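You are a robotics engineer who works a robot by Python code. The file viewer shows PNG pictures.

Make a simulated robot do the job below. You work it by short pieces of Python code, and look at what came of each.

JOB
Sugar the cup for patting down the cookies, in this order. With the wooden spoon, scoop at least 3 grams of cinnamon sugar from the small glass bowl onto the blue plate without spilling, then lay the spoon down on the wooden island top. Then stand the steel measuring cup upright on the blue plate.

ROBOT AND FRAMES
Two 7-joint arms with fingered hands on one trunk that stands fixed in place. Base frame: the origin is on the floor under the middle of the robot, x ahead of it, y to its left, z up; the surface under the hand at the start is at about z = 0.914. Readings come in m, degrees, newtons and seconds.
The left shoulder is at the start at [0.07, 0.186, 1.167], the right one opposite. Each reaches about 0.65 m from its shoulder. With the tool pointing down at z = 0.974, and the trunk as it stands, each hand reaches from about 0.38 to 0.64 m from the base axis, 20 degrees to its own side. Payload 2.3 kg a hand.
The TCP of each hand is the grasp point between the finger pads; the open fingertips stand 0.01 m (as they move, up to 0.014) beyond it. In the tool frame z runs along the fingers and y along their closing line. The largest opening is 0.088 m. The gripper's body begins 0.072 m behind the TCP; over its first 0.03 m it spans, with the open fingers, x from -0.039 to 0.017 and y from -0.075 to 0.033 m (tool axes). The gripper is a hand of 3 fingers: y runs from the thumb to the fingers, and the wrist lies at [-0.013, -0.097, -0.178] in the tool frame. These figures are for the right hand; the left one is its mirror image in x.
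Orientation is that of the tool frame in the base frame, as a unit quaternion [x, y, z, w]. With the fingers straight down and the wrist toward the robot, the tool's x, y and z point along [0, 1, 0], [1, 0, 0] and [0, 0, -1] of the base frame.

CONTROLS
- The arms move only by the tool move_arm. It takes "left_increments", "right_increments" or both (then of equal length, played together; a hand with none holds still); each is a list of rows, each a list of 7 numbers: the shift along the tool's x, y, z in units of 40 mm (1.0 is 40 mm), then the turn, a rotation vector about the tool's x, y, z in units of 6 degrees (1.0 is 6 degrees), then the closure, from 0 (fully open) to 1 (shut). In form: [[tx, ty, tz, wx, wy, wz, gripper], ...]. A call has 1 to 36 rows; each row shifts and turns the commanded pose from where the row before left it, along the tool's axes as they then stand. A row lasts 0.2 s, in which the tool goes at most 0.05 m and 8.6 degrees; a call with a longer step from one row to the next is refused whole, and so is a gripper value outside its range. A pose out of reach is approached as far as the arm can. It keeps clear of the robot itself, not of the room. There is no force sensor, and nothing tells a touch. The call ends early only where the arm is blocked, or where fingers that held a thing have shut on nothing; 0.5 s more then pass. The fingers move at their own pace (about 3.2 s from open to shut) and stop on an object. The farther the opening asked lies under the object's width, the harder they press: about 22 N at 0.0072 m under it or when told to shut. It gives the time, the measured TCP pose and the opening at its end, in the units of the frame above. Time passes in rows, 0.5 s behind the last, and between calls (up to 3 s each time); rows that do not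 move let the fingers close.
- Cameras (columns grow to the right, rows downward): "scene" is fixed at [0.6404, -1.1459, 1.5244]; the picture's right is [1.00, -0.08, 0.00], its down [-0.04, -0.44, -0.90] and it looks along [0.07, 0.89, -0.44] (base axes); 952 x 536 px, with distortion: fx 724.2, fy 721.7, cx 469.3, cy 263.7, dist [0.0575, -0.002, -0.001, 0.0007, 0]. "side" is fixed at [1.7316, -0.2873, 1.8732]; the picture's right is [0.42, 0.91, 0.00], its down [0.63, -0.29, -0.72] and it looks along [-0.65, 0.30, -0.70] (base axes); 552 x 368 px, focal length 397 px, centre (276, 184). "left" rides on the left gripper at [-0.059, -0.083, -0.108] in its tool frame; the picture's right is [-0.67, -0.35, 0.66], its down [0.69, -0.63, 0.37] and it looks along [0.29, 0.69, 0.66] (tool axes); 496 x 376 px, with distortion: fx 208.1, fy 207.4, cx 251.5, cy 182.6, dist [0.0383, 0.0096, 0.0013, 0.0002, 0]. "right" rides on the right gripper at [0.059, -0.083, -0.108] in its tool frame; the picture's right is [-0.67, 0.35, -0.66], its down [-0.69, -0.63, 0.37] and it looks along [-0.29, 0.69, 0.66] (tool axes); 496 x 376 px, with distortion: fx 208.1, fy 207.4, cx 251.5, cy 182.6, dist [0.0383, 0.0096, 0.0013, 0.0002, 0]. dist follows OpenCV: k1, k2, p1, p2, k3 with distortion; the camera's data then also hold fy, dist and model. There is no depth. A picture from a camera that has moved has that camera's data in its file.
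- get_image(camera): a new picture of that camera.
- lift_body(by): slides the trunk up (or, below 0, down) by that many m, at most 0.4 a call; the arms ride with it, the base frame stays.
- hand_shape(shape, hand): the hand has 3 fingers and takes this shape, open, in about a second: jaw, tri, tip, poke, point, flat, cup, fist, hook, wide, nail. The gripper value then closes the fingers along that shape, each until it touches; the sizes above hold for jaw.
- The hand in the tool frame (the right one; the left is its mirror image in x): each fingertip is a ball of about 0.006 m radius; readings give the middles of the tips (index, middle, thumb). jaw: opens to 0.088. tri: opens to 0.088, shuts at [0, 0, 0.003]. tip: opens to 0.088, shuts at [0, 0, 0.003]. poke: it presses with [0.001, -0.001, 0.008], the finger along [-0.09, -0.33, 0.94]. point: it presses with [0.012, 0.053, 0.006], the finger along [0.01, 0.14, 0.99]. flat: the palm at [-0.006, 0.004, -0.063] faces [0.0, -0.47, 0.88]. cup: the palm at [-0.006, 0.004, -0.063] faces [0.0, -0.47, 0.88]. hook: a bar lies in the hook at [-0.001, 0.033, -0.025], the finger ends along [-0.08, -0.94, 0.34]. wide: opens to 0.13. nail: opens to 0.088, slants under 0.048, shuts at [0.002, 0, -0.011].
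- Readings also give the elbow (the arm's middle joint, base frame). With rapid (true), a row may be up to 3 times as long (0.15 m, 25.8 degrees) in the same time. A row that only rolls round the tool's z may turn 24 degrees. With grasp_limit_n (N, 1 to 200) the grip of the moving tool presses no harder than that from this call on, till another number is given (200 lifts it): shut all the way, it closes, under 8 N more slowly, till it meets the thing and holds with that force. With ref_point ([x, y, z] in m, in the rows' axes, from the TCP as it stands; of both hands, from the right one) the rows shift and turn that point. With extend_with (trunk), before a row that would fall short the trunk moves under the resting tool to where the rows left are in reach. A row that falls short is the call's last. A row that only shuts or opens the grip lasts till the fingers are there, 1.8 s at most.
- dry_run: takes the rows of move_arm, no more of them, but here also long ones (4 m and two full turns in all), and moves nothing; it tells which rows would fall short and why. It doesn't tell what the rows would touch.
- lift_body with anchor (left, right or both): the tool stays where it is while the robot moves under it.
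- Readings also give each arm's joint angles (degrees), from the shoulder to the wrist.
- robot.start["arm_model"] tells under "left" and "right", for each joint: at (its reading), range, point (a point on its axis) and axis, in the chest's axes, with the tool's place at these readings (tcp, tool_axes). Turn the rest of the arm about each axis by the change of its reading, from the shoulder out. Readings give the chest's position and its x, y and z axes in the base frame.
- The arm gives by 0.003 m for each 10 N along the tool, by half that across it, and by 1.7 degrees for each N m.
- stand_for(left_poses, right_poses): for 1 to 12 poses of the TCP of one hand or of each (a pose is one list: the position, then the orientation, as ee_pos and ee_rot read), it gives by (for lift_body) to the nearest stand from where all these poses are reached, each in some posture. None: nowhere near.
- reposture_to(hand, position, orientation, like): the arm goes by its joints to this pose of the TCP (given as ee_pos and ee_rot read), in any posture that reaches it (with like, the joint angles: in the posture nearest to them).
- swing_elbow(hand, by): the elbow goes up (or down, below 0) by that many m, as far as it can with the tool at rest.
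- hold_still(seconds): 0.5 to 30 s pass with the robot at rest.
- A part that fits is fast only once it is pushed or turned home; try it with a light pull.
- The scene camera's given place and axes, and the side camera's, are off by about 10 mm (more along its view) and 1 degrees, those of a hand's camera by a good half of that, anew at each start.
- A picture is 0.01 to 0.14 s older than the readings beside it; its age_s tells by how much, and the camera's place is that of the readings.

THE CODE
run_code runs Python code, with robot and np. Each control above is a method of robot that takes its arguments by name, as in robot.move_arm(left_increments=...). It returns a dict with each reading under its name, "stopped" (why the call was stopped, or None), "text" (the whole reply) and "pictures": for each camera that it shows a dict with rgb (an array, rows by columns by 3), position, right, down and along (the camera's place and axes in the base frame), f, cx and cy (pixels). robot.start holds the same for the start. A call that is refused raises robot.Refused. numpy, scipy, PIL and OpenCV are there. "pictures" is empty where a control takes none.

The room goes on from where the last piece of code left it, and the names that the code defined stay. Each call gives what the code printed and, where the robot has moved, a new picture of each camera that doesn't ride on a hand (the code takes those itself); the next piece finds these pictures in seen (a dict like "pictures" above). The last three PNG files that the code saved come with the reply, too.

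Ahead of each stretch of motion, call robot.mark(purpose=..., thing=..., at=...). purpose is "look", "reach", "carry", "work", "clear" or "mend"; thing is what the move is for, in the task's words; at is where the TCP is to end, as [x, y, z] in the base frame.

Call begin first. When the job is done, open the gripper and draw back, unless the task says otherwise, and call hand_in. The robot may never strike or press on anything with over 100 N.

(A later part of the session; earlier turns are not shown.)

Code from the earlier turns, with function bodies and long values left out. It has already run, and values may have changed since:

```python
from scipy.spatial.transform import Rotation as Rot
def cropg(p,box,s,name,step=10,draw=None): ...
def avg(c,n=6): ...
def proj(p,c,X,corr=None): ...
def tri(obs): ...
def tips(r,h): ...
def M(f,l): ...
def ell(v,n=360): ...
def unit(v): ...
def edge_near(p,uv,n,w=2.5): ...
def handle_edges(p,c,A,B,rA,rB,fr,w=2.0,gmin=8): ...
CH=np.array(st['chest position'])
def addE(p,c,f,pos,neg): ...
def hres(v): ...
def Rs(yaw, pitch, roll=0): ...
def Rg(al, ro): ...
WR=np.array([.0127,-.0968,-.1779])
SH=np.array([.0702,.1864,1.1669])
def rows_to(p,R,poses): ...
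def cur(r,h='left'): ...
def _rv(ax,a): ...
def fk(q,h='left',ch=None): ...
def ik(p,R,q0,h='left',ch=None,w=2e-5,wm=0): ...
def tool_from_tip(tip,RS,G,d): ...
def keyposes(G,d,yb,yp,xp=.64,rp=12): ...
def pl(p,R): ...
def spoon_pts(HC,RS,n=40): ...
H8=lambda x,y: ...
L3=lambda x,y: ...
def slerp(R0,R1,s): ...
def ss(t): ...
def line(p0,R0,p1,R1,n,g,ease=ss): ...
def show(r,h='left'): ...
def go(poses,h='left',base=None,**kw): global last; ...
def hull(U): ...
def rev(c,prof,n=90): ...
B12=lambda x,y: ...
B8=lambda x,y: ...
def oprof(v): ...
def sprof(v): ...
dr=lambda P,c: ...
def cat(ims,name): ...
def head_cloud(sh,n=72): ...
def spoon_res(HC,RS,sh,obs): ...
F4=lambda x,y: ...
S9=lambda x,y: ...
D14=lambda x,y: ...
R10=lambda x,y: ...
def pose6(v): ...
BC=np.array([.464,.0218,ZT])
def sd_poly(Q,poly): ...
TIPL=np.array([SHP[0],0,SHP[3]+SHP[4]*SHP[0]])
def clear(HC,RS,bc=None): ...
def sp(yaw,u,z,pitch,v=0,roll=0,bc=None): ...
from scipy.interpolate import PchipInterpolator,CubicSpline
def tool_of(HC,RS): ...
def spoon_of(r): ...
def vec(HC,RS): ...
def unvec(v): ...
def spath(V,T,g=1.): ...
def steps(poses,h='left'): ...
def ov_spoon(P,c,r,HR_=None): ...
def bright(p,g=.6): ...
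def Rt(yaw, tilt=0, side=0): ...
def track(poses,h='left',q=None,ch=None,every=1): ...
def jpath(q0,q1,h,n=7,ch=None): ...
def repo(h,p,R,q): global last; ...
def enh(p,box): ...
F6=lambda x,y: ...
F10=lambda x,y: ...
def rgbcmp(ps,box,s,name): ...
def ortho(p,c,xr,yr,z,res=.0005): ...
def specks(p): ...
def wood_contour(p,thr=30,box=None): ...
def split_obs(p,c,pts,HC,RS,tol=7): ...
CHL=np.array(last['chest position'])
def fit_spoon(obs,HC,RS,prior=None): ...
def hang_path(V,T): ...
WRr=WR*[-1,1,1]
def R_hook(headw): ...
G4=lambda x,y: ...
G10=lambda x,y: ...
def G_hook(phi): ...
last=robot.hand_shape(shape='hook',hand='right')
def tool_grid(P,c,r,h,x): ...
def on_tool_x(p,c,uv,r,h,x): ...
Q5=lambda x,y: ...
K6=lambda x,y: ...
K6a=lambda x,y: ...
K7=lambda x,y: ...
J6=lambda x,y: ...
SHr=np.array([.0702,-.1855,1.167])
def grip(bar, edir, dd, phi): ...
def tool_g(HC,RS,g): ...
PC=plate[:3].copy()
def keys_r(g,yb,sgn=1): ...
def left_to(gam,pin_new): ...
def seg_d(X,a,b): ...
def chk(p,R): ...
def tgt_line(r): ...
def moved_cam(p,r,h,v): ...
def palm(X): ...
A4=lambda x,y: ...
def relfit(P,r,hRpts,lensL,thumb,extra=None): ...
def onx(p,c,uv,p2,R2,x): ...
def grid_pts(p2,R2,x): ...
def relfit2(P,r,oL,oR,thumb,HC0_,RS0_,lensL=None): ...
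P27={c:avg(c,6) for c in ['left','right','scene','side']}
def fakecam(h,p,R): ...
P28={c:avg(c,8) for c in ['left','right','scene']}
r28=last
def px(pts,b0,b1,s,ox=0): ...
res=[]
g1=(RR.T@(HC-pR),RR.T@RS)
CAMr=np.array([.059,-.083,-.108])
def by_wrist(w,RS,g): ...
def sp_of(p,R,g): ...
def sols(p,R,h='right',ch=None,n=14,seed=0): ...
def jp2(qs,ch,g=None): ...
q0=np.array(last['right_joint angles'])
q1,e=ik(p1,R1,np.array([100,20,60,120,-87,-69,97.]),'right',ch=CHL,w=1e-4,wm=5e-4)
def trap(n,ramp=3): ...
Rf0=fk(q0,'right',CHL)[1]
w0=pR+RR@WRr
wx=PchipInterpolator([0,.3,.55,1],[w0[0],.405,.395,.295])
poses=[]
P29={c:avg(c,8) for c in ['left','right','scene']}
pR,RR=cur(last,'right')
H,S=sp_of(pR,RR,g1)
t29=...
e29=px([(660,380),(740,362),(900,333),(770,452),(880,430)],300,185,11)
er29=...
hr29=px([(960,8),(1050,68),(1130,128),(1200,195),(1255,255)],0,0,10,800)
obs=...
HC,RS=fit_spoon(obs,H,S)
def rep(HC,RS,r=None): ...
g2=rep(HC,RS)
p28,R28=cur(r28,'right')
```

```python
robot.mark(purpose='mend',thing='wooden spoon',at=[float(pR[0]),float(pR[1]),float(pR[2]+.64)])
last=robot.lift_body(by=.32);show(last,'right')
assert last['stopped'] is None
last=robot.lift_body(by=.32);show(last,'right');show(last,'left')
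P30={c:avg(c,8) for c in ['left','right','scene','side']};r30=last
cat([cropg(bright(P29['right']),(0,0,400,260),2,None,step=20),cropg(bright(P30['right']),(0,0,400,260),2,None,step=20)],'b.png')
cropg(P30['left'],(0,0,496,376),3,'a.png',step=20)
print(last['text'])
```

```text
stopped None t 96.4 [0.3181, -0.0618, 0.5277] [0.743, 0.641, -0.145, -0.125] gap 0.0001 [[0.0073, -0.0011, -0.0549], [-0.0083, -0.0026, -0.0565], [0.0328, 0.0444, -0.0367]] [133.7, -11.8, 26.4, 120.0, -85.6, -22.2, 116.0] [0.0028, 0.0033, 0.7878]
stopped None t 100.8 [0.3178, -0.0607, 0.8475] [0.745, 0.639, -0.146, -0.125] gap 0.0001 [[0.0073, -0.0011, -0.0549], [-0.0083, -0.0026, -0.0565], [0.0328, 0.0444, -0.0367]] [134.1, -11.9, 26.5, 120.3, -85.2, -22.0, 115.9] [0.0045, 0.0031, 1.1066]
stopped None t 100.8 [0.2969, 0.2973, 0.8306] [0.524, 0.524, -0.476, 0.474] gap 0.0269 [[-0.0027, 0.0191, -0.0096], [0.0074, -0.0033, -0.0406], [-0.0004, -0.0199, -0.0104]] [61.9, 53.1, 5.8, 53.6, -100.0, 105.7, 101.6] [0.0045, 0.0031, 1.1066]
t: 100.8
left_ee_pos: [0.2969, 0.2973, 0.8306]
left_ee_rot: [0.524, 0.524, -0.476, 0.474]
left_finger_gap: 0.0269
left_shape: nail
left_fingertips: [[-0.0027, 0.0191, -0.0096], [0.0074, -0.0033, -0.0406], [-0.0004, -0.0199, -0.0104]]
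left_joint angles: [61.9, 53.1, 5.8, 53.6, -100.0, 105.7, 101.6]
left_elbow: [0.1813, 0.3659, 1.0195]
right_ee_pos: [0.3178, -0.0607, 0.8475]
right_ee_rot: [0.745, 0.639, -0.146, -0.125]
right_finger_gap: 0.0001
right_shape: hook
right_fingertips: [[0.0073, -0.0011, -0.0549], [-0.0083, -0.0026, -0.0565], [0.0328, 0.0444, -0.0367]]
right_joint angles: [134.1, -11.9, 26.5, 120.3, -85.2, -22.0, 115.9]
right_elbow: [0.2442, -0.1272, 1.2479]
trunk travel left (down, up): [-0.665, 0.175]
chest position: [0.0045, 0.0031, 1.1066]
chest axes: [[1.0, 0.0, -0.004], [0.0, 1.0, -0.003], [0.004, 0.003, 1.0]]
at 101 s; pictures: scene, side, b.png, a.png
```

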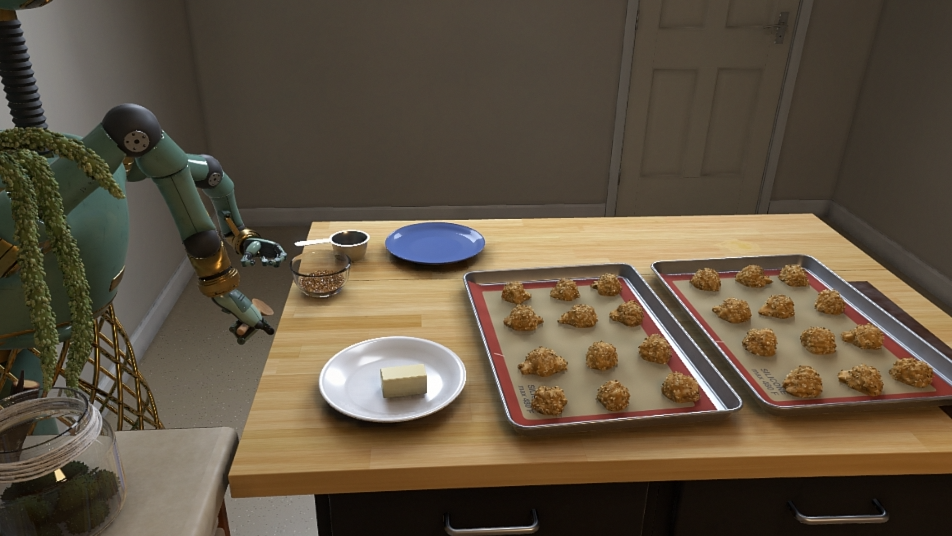

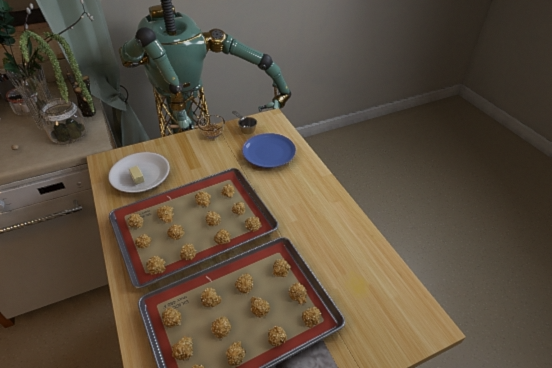

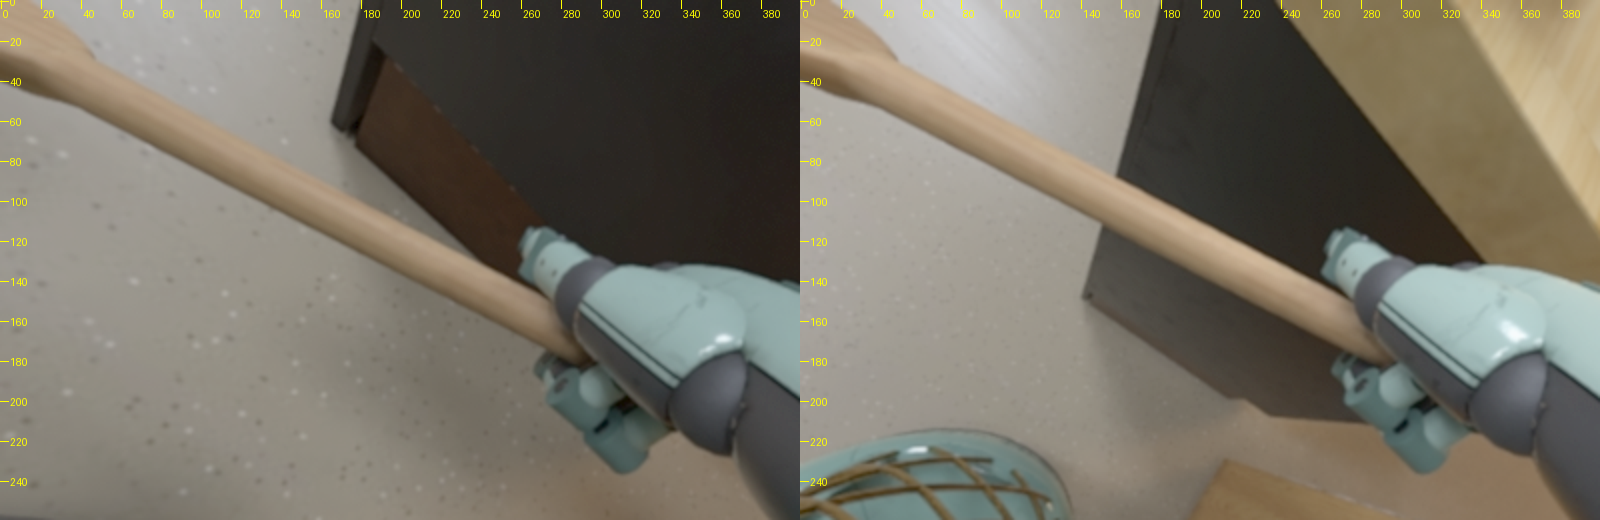

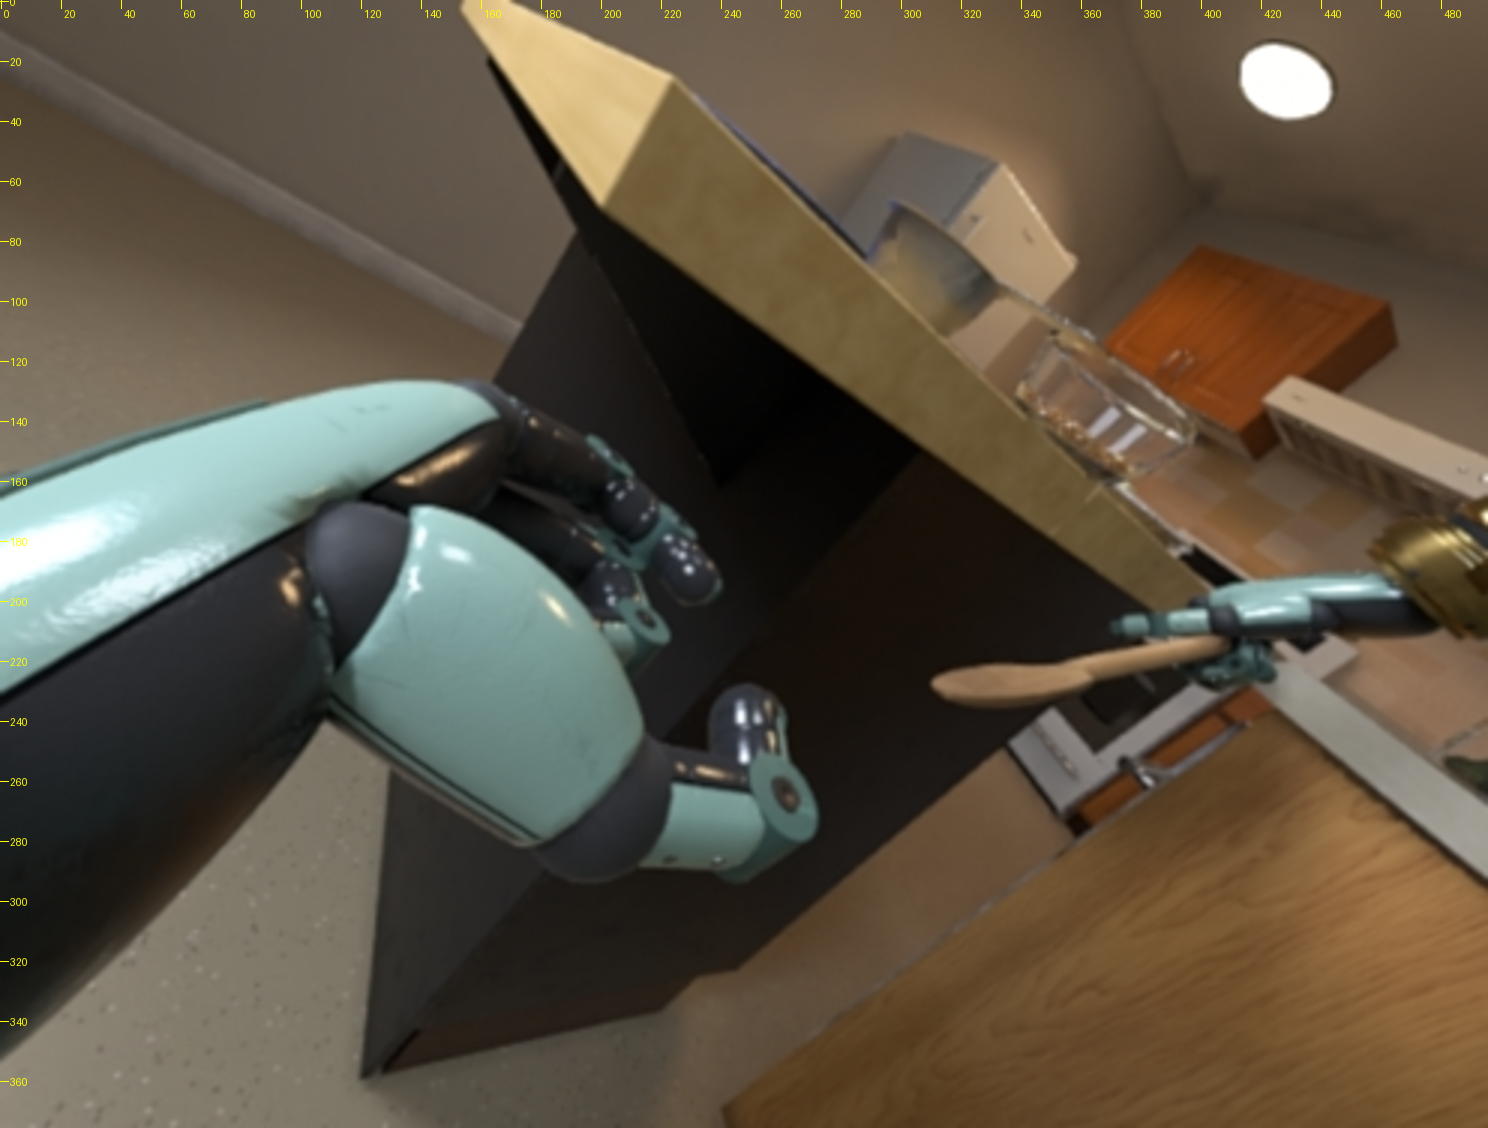

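```python
CHM=np.array(last['chest position']);SHm=SH+CHM-CH;SHrm=SHr+CHM-CH
CAMl=np.array([-.059,-.083,-.108])
print(Rt(0,0,90),Rt(0,0,-90),cur(last)[1])
CC=np.array([.503,.159,.942])
for n,p,R in[('watch a',[.42,.22,1.0],Rt(-60)),('watch b',[.42,.22,1.0],Rt(-30)),('pron cup',CC,Rt(-60,0,50)),('pron plate',[.665,.185,.95],Rt(-55,0,50)),('shake cup',CC,Rt(75,0,-50)),('shake plate',[.665,.185,.95],Rt(55,0,-50))]:
    p=np.array(p);print(n,'z',R[:,2],'wrist',p+R@WR,'cam',p+R@CAMl,'d',np.linalg.norm(p+R@WR-SHm))
    for q in sols(p,R,'left',CHM,n=10): print('    ',np.round(q),'elbow',fk(q,'left',CHM)[2][3])
```

```text
[[ 0.  1.  0.]
 [ 0.  0.  1.]
 [ 1.  0. -0.]] [[ 0.  1.  0.]
 [ 0.  0. -1.]
 [-1.  0. -0.]] [[-0.0019  1.     -0.0021]
 [ 0.0979 -0.0019 -0.9952]
 [-0.9952 -0.0021 -0.0979]]
watch a z [ 0.  0. -1.] wrist [0.3826 0.3102 1.1779] cam [0.3274 0.2624 1.108 ] d 0.3438800552614066
     [118.  63.  69.  90. -55. -64. -39.] elbow [0.183  0.38   1.1569]
     [120.  62.  66.  90. 126.  63. 140.] elbow [0.1825 0.3794 1.1605]
     [ -54.  119. -122.   90.  130.   61.  138.] elbow [0.181  0.3769 1.1713]
     [147.  45.  19.  90. -17. -49. -64.] elbow [0.1802 0.343  1.2335]
     [138.  55.  38.  90. -36. -54. -50.] elbow [0.1787 0.3656 1.2007]
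     [ 142.    1.  -31.   90. -118.   69.   64.] elbow [0.2276 0.2006 1.2731]
watch b z [ 0.  0. -1.] wrist [0.3425 0.2794 1.1779] cam [0.3186 0.2104 1.108 ] d 0.29684149442569596
     [118.  69.  73. 108. -83. -60.  10.] elbow [0.1642 0.3915 1.1495]
     [159.  42.  10. 108. 142.  27. 163.] elbow [0.1546 0.3353 1.2597]
     [156.   8. -17. 108.  55. -34. -92.] elbow [0.1808 0.2243 1.3042]
     [128.  67.  61. 108. -80. -56.   9.] elbow [0.1613 0.3895 1.1633]
     [159.  19.  -9. 108.  32. -25. -75.] elbow [0.1689 0.2629 1.2993]
     [105.  69.  90. 108. -87. -65.  10.] elbow [0.1683 0.3925 1.1326]
pron cup z [ 0.6634  0.383  -0.6428] wrist [0.3436 0.1788 1.0661] cam [0.357  0.1706 0.9662] d 0.27678948018567906
     [ 126.   33.   30.  115.   12.   36. -119.] elbow [0.2421 0.2997 1.2082]
     [ 54.  47. 124. 115.  29.  62. 165.] elbow [0.2152 0.3411 1.018 ]
     [133.  19.  16. 115.  -2.  35. -91.] elbow [0.2454 0.2529 1.2392]
     [136.   0.   2. 115. 163. -38. 122.] elbow [0.2458 0.1868 1.2545]
     [  91.   52.   78.  115. -152.  -49.   12.] elbow [0.2282 0.353  1.1044]
     [ 105.   49.   60.  115. -154.  -45.   25.] elbow [0.2331 0.345  1.139 ]
     [ 110.   47.   55.  115.   24.   43. -150.] elbow [0.2348 0.3402 1.1511]
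pron plate z [ 0.6275  0.4394 -0.6428] wrist [0.5045 0.1908 1.0741] cam [0.5186 0.1838 0.9742] d 0.4358473039340839
     [101.   4.  14.  32.  10. -12. -91.] elbow [0.2987 0.1982 1.1262]
     [ 91.  15.  71.  32.  94.  22. 132.] elbow [0.2966 0.2245 1.1017]
     [ 85. -15. -92.  32. -47.  37.  69.] elbow [0.2964 0.1509 1.0883]
     [  99.   -6.  -26.   32. -102.   20.   59.] elbow [0.2988 0.1717 1.1233]
     [ 94.  14.  58.  32. -72. -19. -50.] elbow [0.2972 0.2211 1.1091]
     [ 101.    2.    5.   32.   30.  -13. -103.] elbow [0.2988 0.192  1.1272]
shake cup z [ 0.7399 -0.1983 -0.6428] wrist [0.3384 0.1029 1.0466] cam [0.4382 0.0904 1.0566] d 0.28744671554946205
     [110.  25.  49. 111.  42.  84.  12.] elbow [0.2767 0.2663 1.1674]
     [  34.   14.  146.  111.  158. -101.  115.] elbow [0.2117 0.2273 0.93  ]
     [ 128.    0.   22.  111. -124.  -59. -146.] elbow [0.2634 0.1783 1.2304]
     [ 52.  30. 121. 111.  -0. 105. -40.] elbow [0.2418 0.2828 0.988 ]
shake plate z [ 0.6275 -0.4394 -0.6428] wrist [0.4912 0.1886 1.0546] cam [0.5807 0.1427 1.0646] d 0.42442108965658953
     [ 93.  19.  62.  45.  54.  31. -46.] elbow [0.2927 0.2432 1.1071]
     [104.  -6. -17.  45.  -8.  -2.  92.] elbow [0.2969 0.1682 1.1382]
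     [ 99.  15.  41.  45.  66.  24. -38.] elbow [0.2949 0.2299 1.1247]
     [  73.  -19. -119.   45.  -46.   36. -136.] elbow [0.2864 0.1319 1.0512]
     [ 103.   -8.  -23.   45. -131.    3. -139.] elbow [0.2967 0.1619 1.1358]
     [  98.   16.   47.   45. -117.  -26.  140.] elbow [0.2944 0.2343 1.1202]
     [ 80.  22.  97.  45.  37.  41. -62.] elbow [0.2884 0.2494 1.0725]
at 101 s; pictures: none, as the robot has not moved
```

```python
G=g2
def rpath(V,T,g=None,cl=1.):
    V=np.array(V,float);T=np.array(T,float)
    f=PchipInterpolator(np.r_[T[0]-1,T,T[-1]+1],np.r_[V[:1],V,V[-1:]])
    vs=[f(t) for t in np.arange(T[0]+1,T[-1]+.1)]
    return [(*tool_g(*unvec(v),g or G),cl) for v in vs],vs
def vnow(g=None): return vec(*sp_of(*cur(last,'right'),g or G))
SC=[(-10,12,59.5),(0,11.5,51),(10,11.5,43.5),(20,11.5,38.5),(28,11.5,36.5),(32,13.5,33.5),(36,17,30.5),(41,22.5,26),(43,30,21.5),(44.5,40,15.5),(46,50,9.5),(45,58,4.5),(44,70,0)]
print(vnow())
for yb in (72,80,90):
    V=[vnow(),[.322,.12,.93,95,32,36],[.36,.07,1.005,92,44,25],[.44,.025,1.0,yb+3,53,6],vec(*sp(yb,-7,45,58))]+[vec(*sp(yb,*SC[i])) for i in(0,4,7,10,12)]+[vec(np.array([.55,.06,.99]),Rs(68,0,0)),vec(np.array([.645,.16,.975]),Rs(62,6,0)),vec(np.array([.652,.165,.96]),Rs(62,25,-30)),vec(np.array([.652,.165,.96]),Rs(63,40,-50))]
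    poses=[(*tool_g(*unvec(np.array(v)),G),1.) for v in V[1:]]
    print(yb);track(poses,'right',ch=CHM)
    print(robot.dry_run(right_increments=rows_to(*cur(last,'right'),poses))['text'])
X=np.array([BC+[0,0,.015],BC+[0,0,.07],BC+[0,-.08,.15],BC+[-.053,0,.054],[.503,.159,.95],PC])
for p,R in[((.45,.18,.995),Rt(30,0,-50)),((.45,.18,.995),Rt(20,0,-55)),((.44,.17,.995),Rt(30,0,-70)),((.36,.16,.95),Rt(15,0,-60)),((.35,.13,.93),Rt(25,0,-70))]:
    f=fakecam('left',np.array(p),R);print(p,f['position'],np.linalg.norm(f['position']-X[0]),np.round(proj(f,'left',X)).tolist())
```

```text
[ 0.329   0.1568  0.8107 95.2051 22.888  38.2097]
72
0 [155.  10.  46. 120. -57. -60.  81.] 0.0003 [ 0.3112 -0.0893  0.9995] elbow [ 0.1798 -0.2094  1.3068] wrist [ 0.2777 -0.0564  1.1967]
1 [165.  11.  48. 103. -57. -79.  61.] 0.0002 [ 0.348  -0.1224  1.1128] elbow [ 0.1426 -0.214   1.3226] wrist [ 0.2802 -0.0551  1.2918]
2 [164.   4.  43.  99. -68. -78.  64.] 0.0 [ 0.3952 -0.1442  1.1347] elbow [ 0.1474 -0.1874  1.3228] wrist [ 0.2984 -0.0437  1.2821]
3 [159.  -1.  40. 100. -74. -74.  68.] 0.0 [ 0.418  -0.1413  1.1096] elbow [ 0.1663 -0.1662  1.3141] wrist [ 0.3131 -0.03    1.2432]
4 [157.  -4.  39. 103. -77. -72.  74.] 0.0 [ 0.4183 -0.1403  1.0808] elbow [ 0.1766 -0.1562  1.3078] wrist [ 0.3145 -0.0258  1.2124]
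5 [ 151.   11.   36.  123. -100.  -60.  110.] 0.0004 [ 0.4153 -0.1494  1.0062] elbow [ 0.1949 -0.2154  1.2969] wrist [ 0.2942 -0.0893  1.1577]
6 [ 146.   18.   34.  130. -116.  -58.  126.] 0.0002 [ 0.4159 -0.1475  0.9784] elbow [ 0.2089 -0.2446  1.2796] wrist [ 0.286  -0.1141  1.1307]
7 [ 134.   33.   32.  136. -143.  -62.  144.] 0.0003 [ 0.4166 -0.1453  0.9426] elbow [ 0.2251 -0.3003  1.2311] wrist [ 0.2735 -0.1526  1.0864]
8 [ 127.   41.   32.  137. -158.  -62.  151.] 0.0002 [ 0.4181 -0.1408  0.9266] elbow [ 0.2271 -0.3257  1.1985] wrist [ 0.2677 -0.17    1.0598]
9 [ 120.   24.   41.  113. -143.  -56.  148.] 0.0002 [ 0.4926 -0.0997  0.9354] elbow [ 0.2635 -0.2665  1.2   ] wrist [ 0.3402 -0.1186  1.0683]
10 [ 104.   -6.   55.   60. -116.  -60.  118.] 0.0009 [0.569  0.0029 0.9384] elbow [ 0.2916 -0.1411  1.147 ] wrist [0.4215 0.0122 1.0781]
11 [ 105.  -18.   42.   51. -129.  -64.  108.] 0.0001 [ 0.6003 -0.0027  0.9918] elbow [ 0.2799 -0.1009  1.1452] wrist [0.4168 0.0414 1.0669]
12 [ 108.  -20.   34.   48. -138.  -55.   97.] 0.0001 [0.6253 0.0111 1.046 ] elbow [ 0.2754 -0.0941  1.1535] wrist [0.4268 0.0358 1.0806]
every row is in reach
right fingertips at the last pose, as now bent (base frame): [[0.581, 0.035, 1.076], [0.577, 0.021, 1.082], [0.626, 0.063, 1.088]]
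80
0 [155.  10.  46. 120. -57. -60.  81.] 0.0003 [ 0.3112 -0.0893  0.9995] elbow [ 0.1798 -0.2094  1.3068] wrist [ 0.2777 -0.0564  1.1967]
1 [165.  11.  48. 103. -57. -79.  61.] 0.0002 [ 0.348  -0.1224  1.1128] elbow [ 0.1426 -0.214   1.3226] wrist [ 0.2802 -0.0551  1.2918]
2 [162.   8.  42.  99. -73. -72.  58.] 0.0001 [ 0.4191 -0.1488  1.1347] elbow [ 0.1551 -0.2039  1.3191] wrist [ 0.3094 -0.0627  1.2821]
3 [158.   3.  39. 100. -81. -68.  64.] 0.0001 [ 0.4411 -0.1461  1.1096] elbow [ 0.1723 -0.1848  1.3121] wrist [ 0.3219 -0.0505  1.2432]
4 [155.   1.  38. 104. -84. -66.  70.] 0.0001 [ 0.4413 -0.1451  1.0808] elbow [ 0.1825 -0.1751  1.3065] wrist [ 0.3226 -0.0461  1.2124]
5 [ 148.   18.   35.  121. -109.  -56.  101.] 0.0004 [ 0.4396 -0.1545  1.0062] elbow [ 0.2033 -0.2442  1.2841] wrist [ 0.3113 -0.1119  1.1577]
6 [ 142.   27.   34.  125. -123.  -54.  114.] 0.0002 [ 0.44   -0.1526  0.9784] elbow [ 0.2133 -0.277   1.261 ] wrist [ 0.3066 -0.1376  1.1307]
7 [ 131.   43.   35.  129. -146.  -52.  127.] 0.0003 [ 0.4404 -0.1503  0.9426] elbow [ 0.2165 -0.331   1.2073] wrist [ 0.2996 -0.1775  1.0863]
8 [ 122.   50.   37.  129. -159.  -49.  134.] 0.0002 [ 0.4412 -0.1457  0.9266] elbow [ 0.2118 -0.353   1.1746] wrist [ 0.2963 -0.1955  1.0598]
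9 [ 116.   29.   48.  113. -143.  -59.  142.] 0.0002 [ 0.4926 -0.0997  0.9354] elbow [ 0.2645 -0.2802  1.1836] wrist [ 0.3404 -0.1187  1.0683]
10 [ 102.   -5.   60.   60. -120.  -62.  117.] 0.0008 [0.569  0.0029 0.9384] elbow [ 0.2936 -0.1457  1.14  ] wrist [0.4216 0.0122 1.0781]
11 [ 103.  -16.   47.   51. -133.  -66.  107.] 0.0001 [ 0.6003 -0.0027  0.9918] elbow [ 0.2825 -0.1056  1.1408] wrist [0.4168 0.0414 1.0669]
12 [ 107.  -19.   39.   48. -142.  -56.   95.] 0.0001 [0.6253 0.0111 1.046 ] elbow [ 0.2781 -0.0989  1.1504] wrist [0.4268 0.0358 1.0806]
every row is in reach
right fingertips at the last pose, as now bent (base frame): [[0.581, 0.035, 1.076], [0.577, 0.021, 1.082], [0.626, 0.063, 1.088]]
90
0 [155.  10.  46. 120. -57. -60.  81.] 0.0003 [ 0.3112 -0.0893  0.9995] elbow [ 0.1798 -0.2094  1.3068] wrist [ 0.2777 -0.0564  1.1967]
1 [165.  11.  48. 103. -57. -79.  61.] 0.0002 [ 0.348  -0.1224  1.1128] elbow [ 0.1426 -0.214   1.3226] wrist [ 0.2802 -0.0551  1.2918]
2 [159.  13.  41.  97. -78. -64.  49.] 0.0001 [ 0.4496 -0.1498  1.1347] elbow [ 0.1671 -0.2211  1.3116] wrist [ 0.3265 -0.084   1.2821]
3 [155.   9.  38.  99. -88. -60.  57.] 0.0001 [ 0.4706 -0.1475  1.1096] elbow [ 0.1821 -0.2058  1.3059] wrist [ 0.3366 -0.0741  1.2433]
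4 [153.   6.  37. 103. -93. -59.  65.] 0.0001 [ 0.4706 -0.1465  1.0808] elbow [ 0.1917 -0.1974  1.3009] wrist [ 0.3366 -0.0696  1.2125]
5 [ 143.   25.   35.  115. -115.  -49.   89.] 0.0004 [ 0.4706 -0.156   1.0062] elbow [ 0.212  -0.2699  1.2661] wrist [ 0.3369 -0.1365  1.1577]
6 [ 137.   34.   36.  117. -126.  -45.   98.] 0.0002 [ 0.4706 -0.1541  0.9784] elbow [ 0.2177 -0.3011  1.2392] wrist [ 0.3367 -0.1626  1.1307]
7 [ 125.   48.   40.  117. -142.  -37.  107.] 0.0002 [ 0.4706 -0.1518  0.9426] elbow [ 0.2146 -0.3453  1.1863] wrist [ 0.3367 -0.2031  1.0863]
8 [ 116.   54.   45.  116. -152.  -31.  114.] 0.0002 [ 0.4706 -0.1471  0.9266] elbow [ 0.2092 -0.3617  1.1557] wrist [ 0.3366 -0.2214  1.0598]
9 [ 111.   32.   54.  113. -144.  -63.  137.] 0.0003 [ 0.4926 -0.0997  0.9354] elbow [ 0.2649 -0.2912  1.1667] wrist [ 0.3406 -0.1188  1.0685]
10 [  99.   -4.   64.   60. -124.  -65.  115.] 0.0008 [0.569  0.0029 0.9384] elbow [ 0.2953 -0.1498  1.1324] wrist [0.4216 0.0122 1.0782]
11 [ 102.  -15.   51.   51. -137.  -67.  105.] 0.0001 [ 0.6003 -0.0027  0.9918] elbow [ 0.2849 -0.1102  1.1358] wrist [0.4168 0.0414 1.0669]
12 [ 105.  -17.   43.   48. -146.  -58.   93.] 0.0001 [0.6253 0.0111 1.046 ] elbow [ 0.2807 -0.1035  1.1467] wrist [0.4268 0.0358 1.0806]
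every row is in reach
right fingertips at the last pose, as now bent (base frame): [[0.581, 0.035, 1.076], [0.577, 0.021, 1.082], [0.626, 0.063, 1.088]]
(0.45, 0.18, 0.995) [0.3572 0.1751 1.1087] 0.2585785166232596 [[432.0, 296.0], [488.0, 261.0], [1295.0, 202.0], [552.0, 384.0], [274.0, 213.0], [269.0, 143.0]]
(0.45, 0.18, 0.995) [0.3544 0.2005 1.1046] 0.2728172996738148 [[398.0, 272.0], [440.0, 237.0], [717.0, 168.0], [488.0, 324.0], [261.0, 212.0], [242.0, 144.0]]
(0.44, 0.17, 0.995) [0.329  0.1966 1.0874] 0.27123623642744704 [[364.0, 311.0], [408.0, 280.0], [638.0, 269.0], [438.0, 372.0], [248.0, 215.0], [247.0, 158.0]]
(0.36, 0.16, 0.95) [0.2641 0.1978 1.0547] 0.2940393334875842 [[342.0, 179.0], [368.0, 140.0], [497.0, 76.0], [389.0, 180.0], [237.0, 131.0], [220.0, 99.0]]
(0.35, 0.13, 0.93) [0.2417 0.1662 1.0224] 0.28069851773407767 [[334.0, 187.0], [365.0, 148.0], [502.0, 106.0], [378.0, 185.0], [239.0, 116.0], [234.0, 97.0]]
at 101 s; pictures: scene, side
```

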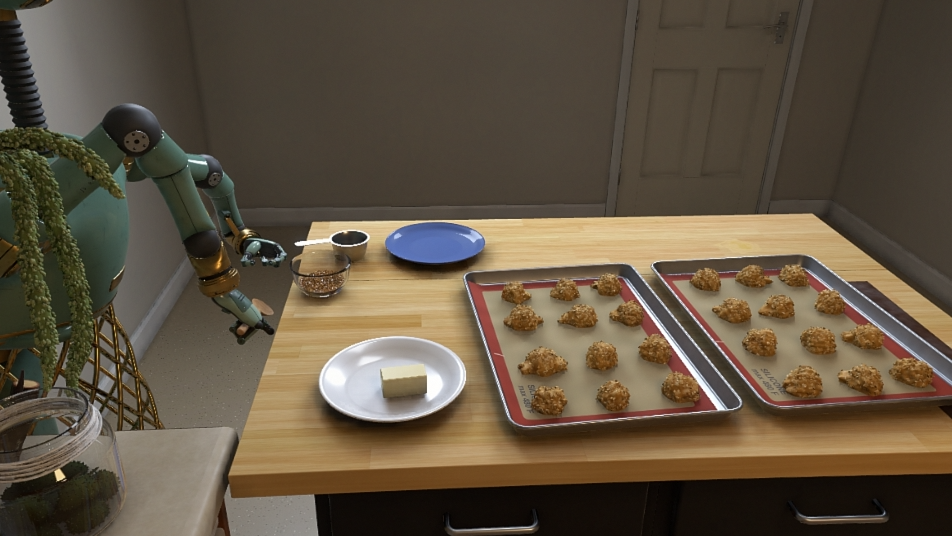

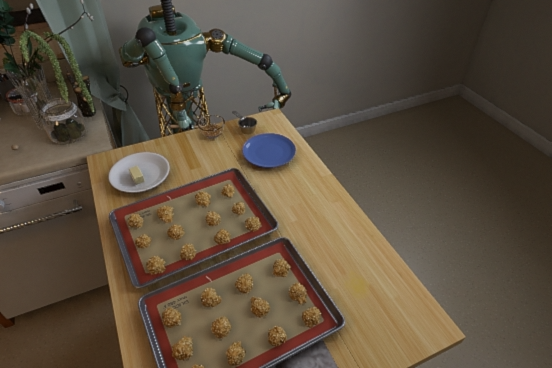

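```python
X=np.array([BC+[0,0,.015],BC+[0,0,.07],BC+[0,-.08,.15],BC+[-.053,0,.054],[.503,.159,.95],PC,PC-[.1,0,0]])
for p,R in[((.41,.17,.99),Rt(15,-12,-45)),((.41,.17,.99),Rt(15,-20,-45)),((.40,.16,.99),Rt(20,-20,-50)),((.40,.16,.99),Rt(10,-15,-35))]:
    f=fakecam('left',np.array(p),R);print(p,f['position'],np.linalg.norm(f['position']-X[0]),np.round(proj(f,'left',X)).tolist(),'wrist',p+R@WR)
YB=78
V=[vnow(),[.324,.125,.92,95,29,36],[.36,.075,.995,91,41,25],[.435,.03,.997,YB+4,51,7],vec(*sp(YB,-3,66,56)),vec(*sp(YB,-6,42,58))]
pr,vs=rpath(V,[0,5,9,13,16,19])
print(steps(pr,'right'))
KN=np.array([[-.01,.045,-.06],[.007,.042,-.06],[.033,.051,-.037],[0,.02,-.03],[0,-.01,-.04]])
for (p,R,_),v in zip(pr,vs):
    H,S=unvec(v);print(np.round(v,3),'hand xmax,zmin',(p+KN@R.T)[:,0].max().round(3),(p+KN@R.T)[:,2].min().round(3),'wr',p+R@WRr,np.round(np.array(clear(H,S))*1e3,1))
```

```text
(0.41, 0.17, 0.99) [0.3469 0.1863 1.1216] 0.27840465134738973 [[372.0, 196.0], [406.0, 162.0], [661.0, 60.0], [429.0, 225.0], [248.0, 159.0], [227.0, 89.0], [229.0, 130.0]] wrist [0.3071 0.282  1.1244]
(0.41, 0.17, 0.99) [0.3651 0.1912 1.1282] 0.2788933050912247 [[369.0, 189.0], [407.0, 160.0], [688.0, 71.0], [421.0, 224.0], [248.0, 148.0], [226.0, 64.0], [227.0, 112.0]] wrist [0.3258 0.287  1.1329]
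(0.4, 0.16, 0.99) [0.349  0.1863 1.1252] 0.2800032237585862 [[357.0, 200.0], [396.0, 174.0], [643.0, 120.0], [401.0, 235.0], [246.0, 143.0], [237.0, 65.0], [231.0, 109.0]] wrist [0.2987 0.2769 1.1214]
(0.4, 0.16, 0.99) [0.35   0.1627 1.1281] 0.2684768925799225 [[363.0, 158.0], [389.0, 119.0], [671.0, -63.0], [416.0, 179.0], [231.0, 145.0], [202.0, 73.0], [210.0, 117.0]] wrist [0.3237 0.2607 1.1488]
(array([ 9.6, 24.5, 33.1, 35.3, 31.3, 32. , 36.6, 33.3, 22.8, 18.6, 21.6, 20.9, 16.2, 11.8,  9.8,  5.5,  6.4,  8. ,  3.9]), array([0.4, 1. , 1.5, 1.8, 1.9, 2.7, 3.9, 4.4, 4.2, 4.2, 4.6, 4.3, 3.4, 2.9, 2.4, 1.5, 0.9, 0.8, 0.3]))
[ 0.329  0.155  0.819 95.197 23.241 38.105] hand xmax,zmin 0.383 0.87 wr [ 0.2936 -0.059   1.0584] [160.9  88.9]
[ 0.327  0.15   0.84  95.172 24.192 37.807] hand xmax,zmin 0.381 0.894 wr [ 0.2912 -0.0603  1.0823] [146.4  80.5]
[ 0.326  0.142  0.867 95.131 25.578 37.341] hand xmax,zmin 0.38 0.927 wr [ 0.2879 -0.062   1.1143] [128.4  76.3]
[ 0.325  0.134  0.896 95.074 27.235 36.731] hand xmax,zmin 0.378 0.961 wr [ 0.2844 -0.0637  1.1481] [110.4  73.5]
[ 0.324  0.125  0.92  95.    29.    36.   ] hand xmax,zmin 0.378 0.992 wr [ 0.2812 -0.0651  1.1776] [98.6 74.9]
[ 0.327  0.115  0.943 94.589 31.356 34.481] hand xmax,zmin 0.38 1.023 wr [ 0.2789 -0.0656  1.2065] [86.1 67.5]
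[ 0.336  0.102  0.967 93.652 34.519 31.816] hand xmax,zmin 0.387 1.059 wr [ 0.2775 -0.0651  1.2375] [69.1 59.4]
[ 0.348  0.088  0.987 92.389 37.922 28.492] hand xmax,zmin 0.396 1.091 wr [ 0.2775 -0.0641  1.2627] [57.1 54.7]
[ 0.36   0.075  0.995 91.    41.    25.   ] hand xmax,zmin 0.405 1.111 wr [ 0.2785 -0.0635  1.2751] [48.8 48.8]
[ 0.376  0.062  0.996 89.125 43.725 20.835] hand xmax,zmin 0.418 1.122 wr [ 0.2818 -0.0643  1.2776] [37.9 40.6]
[ 0.397  0.049  0.996 86.635 46.373 15.807] hand xmax,zmin 0.434 1.132 wr [ 0.2882 -0.0656  1.2779] [28.7 38.4]
[ 0.419  0.038  0.997 84.077 48.834 10.875] hand xmax,zmin 0.45 1.141 wr [ 0.2962 -0.0658  1.2772] [27.4 40.2]
[ 0.435  0.03   0.997 82.    51.     7.   ] hand xmax,zmin 0.463 1.149 wr [ 0.3033 -0.0637  1.2766] [31.8 42.9]
[ 0.448  0.025  0.994 80.228 52.965  3.84 ] hand xmax,zmin 0.473 1.152 wr [ 0.3094 -0.0594  1.2736] [35.9 43.6]
[ 0.459  0.021  0.988 78.669 54.721  1.142] hand xmax,zmin 0.482 1.151 wr [ 0.3151 -0.0549  1.2671] [37.7 41.5]
[ 0.463  0.019  0.981 78.    56.     0.   ] hand xmax,zmin 0.486 1.147 wr [ 0.3183 -0.0512  1.2609] [35.6 37.4]
[ 0.463  0.017  0.972 78.    56.942 -0.   ] hand xmax,zmin 0.487 1.139 wr [ 0.3191 -0.0482  1.2534] [29.3 30.2]
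[ 0.463  0.016  0.962 78.    57.693 -0.   ] hand xmax,zmin 0.487 1.131 wr [ 0.3195 -0.0456  1.2445] [23.3 23.1]
[ 0.463  0.016  0.957 78.    58.    -0.   ] hand xmax,zmin 0.487 1.127 wr [ 0.3197 -0.0446  1.2402] [21.5 20.4]
at 101 s; pictures: none, as the robot has not moved
```

```python
def kpath(Ps,Rs_,T,gs):
    T=np.array(T,float);R0=Rs_[0]
    V=np.array([np.r_[p,Rot.from_matrix(R@R0.T).as_rotvec(),g] for p,R,g in zip(Ps,Rs_,gs)])
    f=PchipInterpolator(np.r_[T[0]-1,T,T[-1]+1],np.r_[V[:1],V,V[-1:]])
    return [(v[:3],Rot.from_rotvec(v[3:6]).as_matrix()@R0,float(np.clip(v[6],0,1))) for v in f(np.arange(T[0]+1,T[-1]+.1))]
pL,RL=cur(last,'left');RW=Rt(12,-17,-40)
pl_=kpath([pL,np.array([.325,.27,.975]),np.array([.405,.168,.995])],[RL,slerp(RL,RW,.5),RW],[0,10,19],[.7]*3)
print(steps(pl_,'left'));track(pl_,'left',ch=CHM,every=6)
def go2(pl_,pr,**kw):
    global last
    a=rows_to(*cur(last,'left'),pl_);b=rows_to(*cur(last,'right'),pr)
    t=robot.dry_run(left_increments=a,right_increments=b)['text']
    if not t.startswith('every row'): print(t); raise RuntimeError('dry run')
    last=robot.move_arm(left_increments=a,right_increments=b,**kw)
    for h,ps in(('left',pl_),('right',pr)):
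        show(last,h);p,R=cur(last,h);print('err mm',(p-ps[-1][0])*1e3,'deg',np.degrees(Rot.from_matrix(ps[-1][1].T@R).as_rotvec()),last[h+'_elbow'])
robot.mark(purpose='carry',thing='wooden spoon to the small glass bowl',at=[float(x) for x in pr[-1][0]])
go2(pl_,pr)
def pics(n=8): return {c:avg(c,n) for c in ['left','right','scene','side']}
P31=pics();r31=last
H,S=sp_of(*cur(last,'right'),G)
cropg(P31['left'],(0,0,496,376),3,'a.png',step=20)
cropg(P31['right'],(0,0,496,376),3,'b.png',step=20)
cropg(P31['scene'],(260,140,400,320),6,'c.png',step=10,draw=ov_spoon(P31,'scene',last,(H,S)))
```

```text
(array([ 3.7, 10.2, 15.2, 18.7, 20.7, 21.2, 20.2, 17.8, 14.1,  9.4, 10. , 14.9, 18.3, 20. , 20.1, 18.6, 15.3, 10.4,  3.9]), array([0.4, 1.2, 1.9, 2.4, 2.8, 3. , 3.1, 3.1, 3. , 2.7, 2.8, 3.2, 3.4, 3.5, 3.3, 2.9, 2.3, 1.6, 0.6]))
0 [  63.   53.    5.   54. -100.  105.  103.] 0.0 [0.2973 0.2969 0.8343] elbow [0.1834 0.3684 1.0236] wrist [0.2007 0.4752 0.8407]
6 [ 123.   41.  -43.   99. -104.   93.   95.] 0.0001 [0.3126 0.2824 0.9382] elbow [0.2152 0.3484 1.1804] wrist [0.215  0.4512 0.9944]
12 [138.  10. -49. 116. -96.  80. 105.] 0.0 [0.3515 0.2376 0.9853] elbow [0.2307 0.2441 1.2603] wrist [0.2606 0.379  1.0989]
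18 [141. -16. -39. 115. -89.  67. 127.] 0.0 [0.405 0.168 0.995] elbow [0.2247 0.1372 1.2692] wrist [0.3253 0.2779 1.1458]
stopped None t 105.8 [0.4036, 0.1669, 0.9981] [0.544, 0.753, -0.324, 0.177] gap 0.0269 [[-0.0027, 0.0191, -0.0096], [0.0074, -0.0033, -0.0406], [-0.0004, -0.0199, -0.0104]] [146.8, -10.9, -33.6, 118.0, -92.7, 59.8, 125.8] [0.0054, 0.0007, 1.1055]
err mm [-1.4 -1.1  3.1] deg [ 0.1869 -0.4111 -0.0777] [0.2114, 0.1548, 1.2864]
stopped None t 105.8 [0.4341, -0.1465, 1.1064] [0.71, 0.631, -0.159, 0.267] gap 0.0001 [[0.0073, -0.0011, -0.0549], [-0.0083, -0.0026, -0.0565], [0.0328, 0.0444, -0.0367]] [151.5, 11.2, 50.6, 103.5, -89.3, -81.4, 68.4] [0.0054, 0.0007, 1.1055]
err mm [-1.3705 -2.2965 -0.1909] deg [-0.3076  0.2761  0.0633] [0.1904, -0.2124, 1.2994]
at 106 s; pictures: scene, side, a.png, b.png, c.png
```

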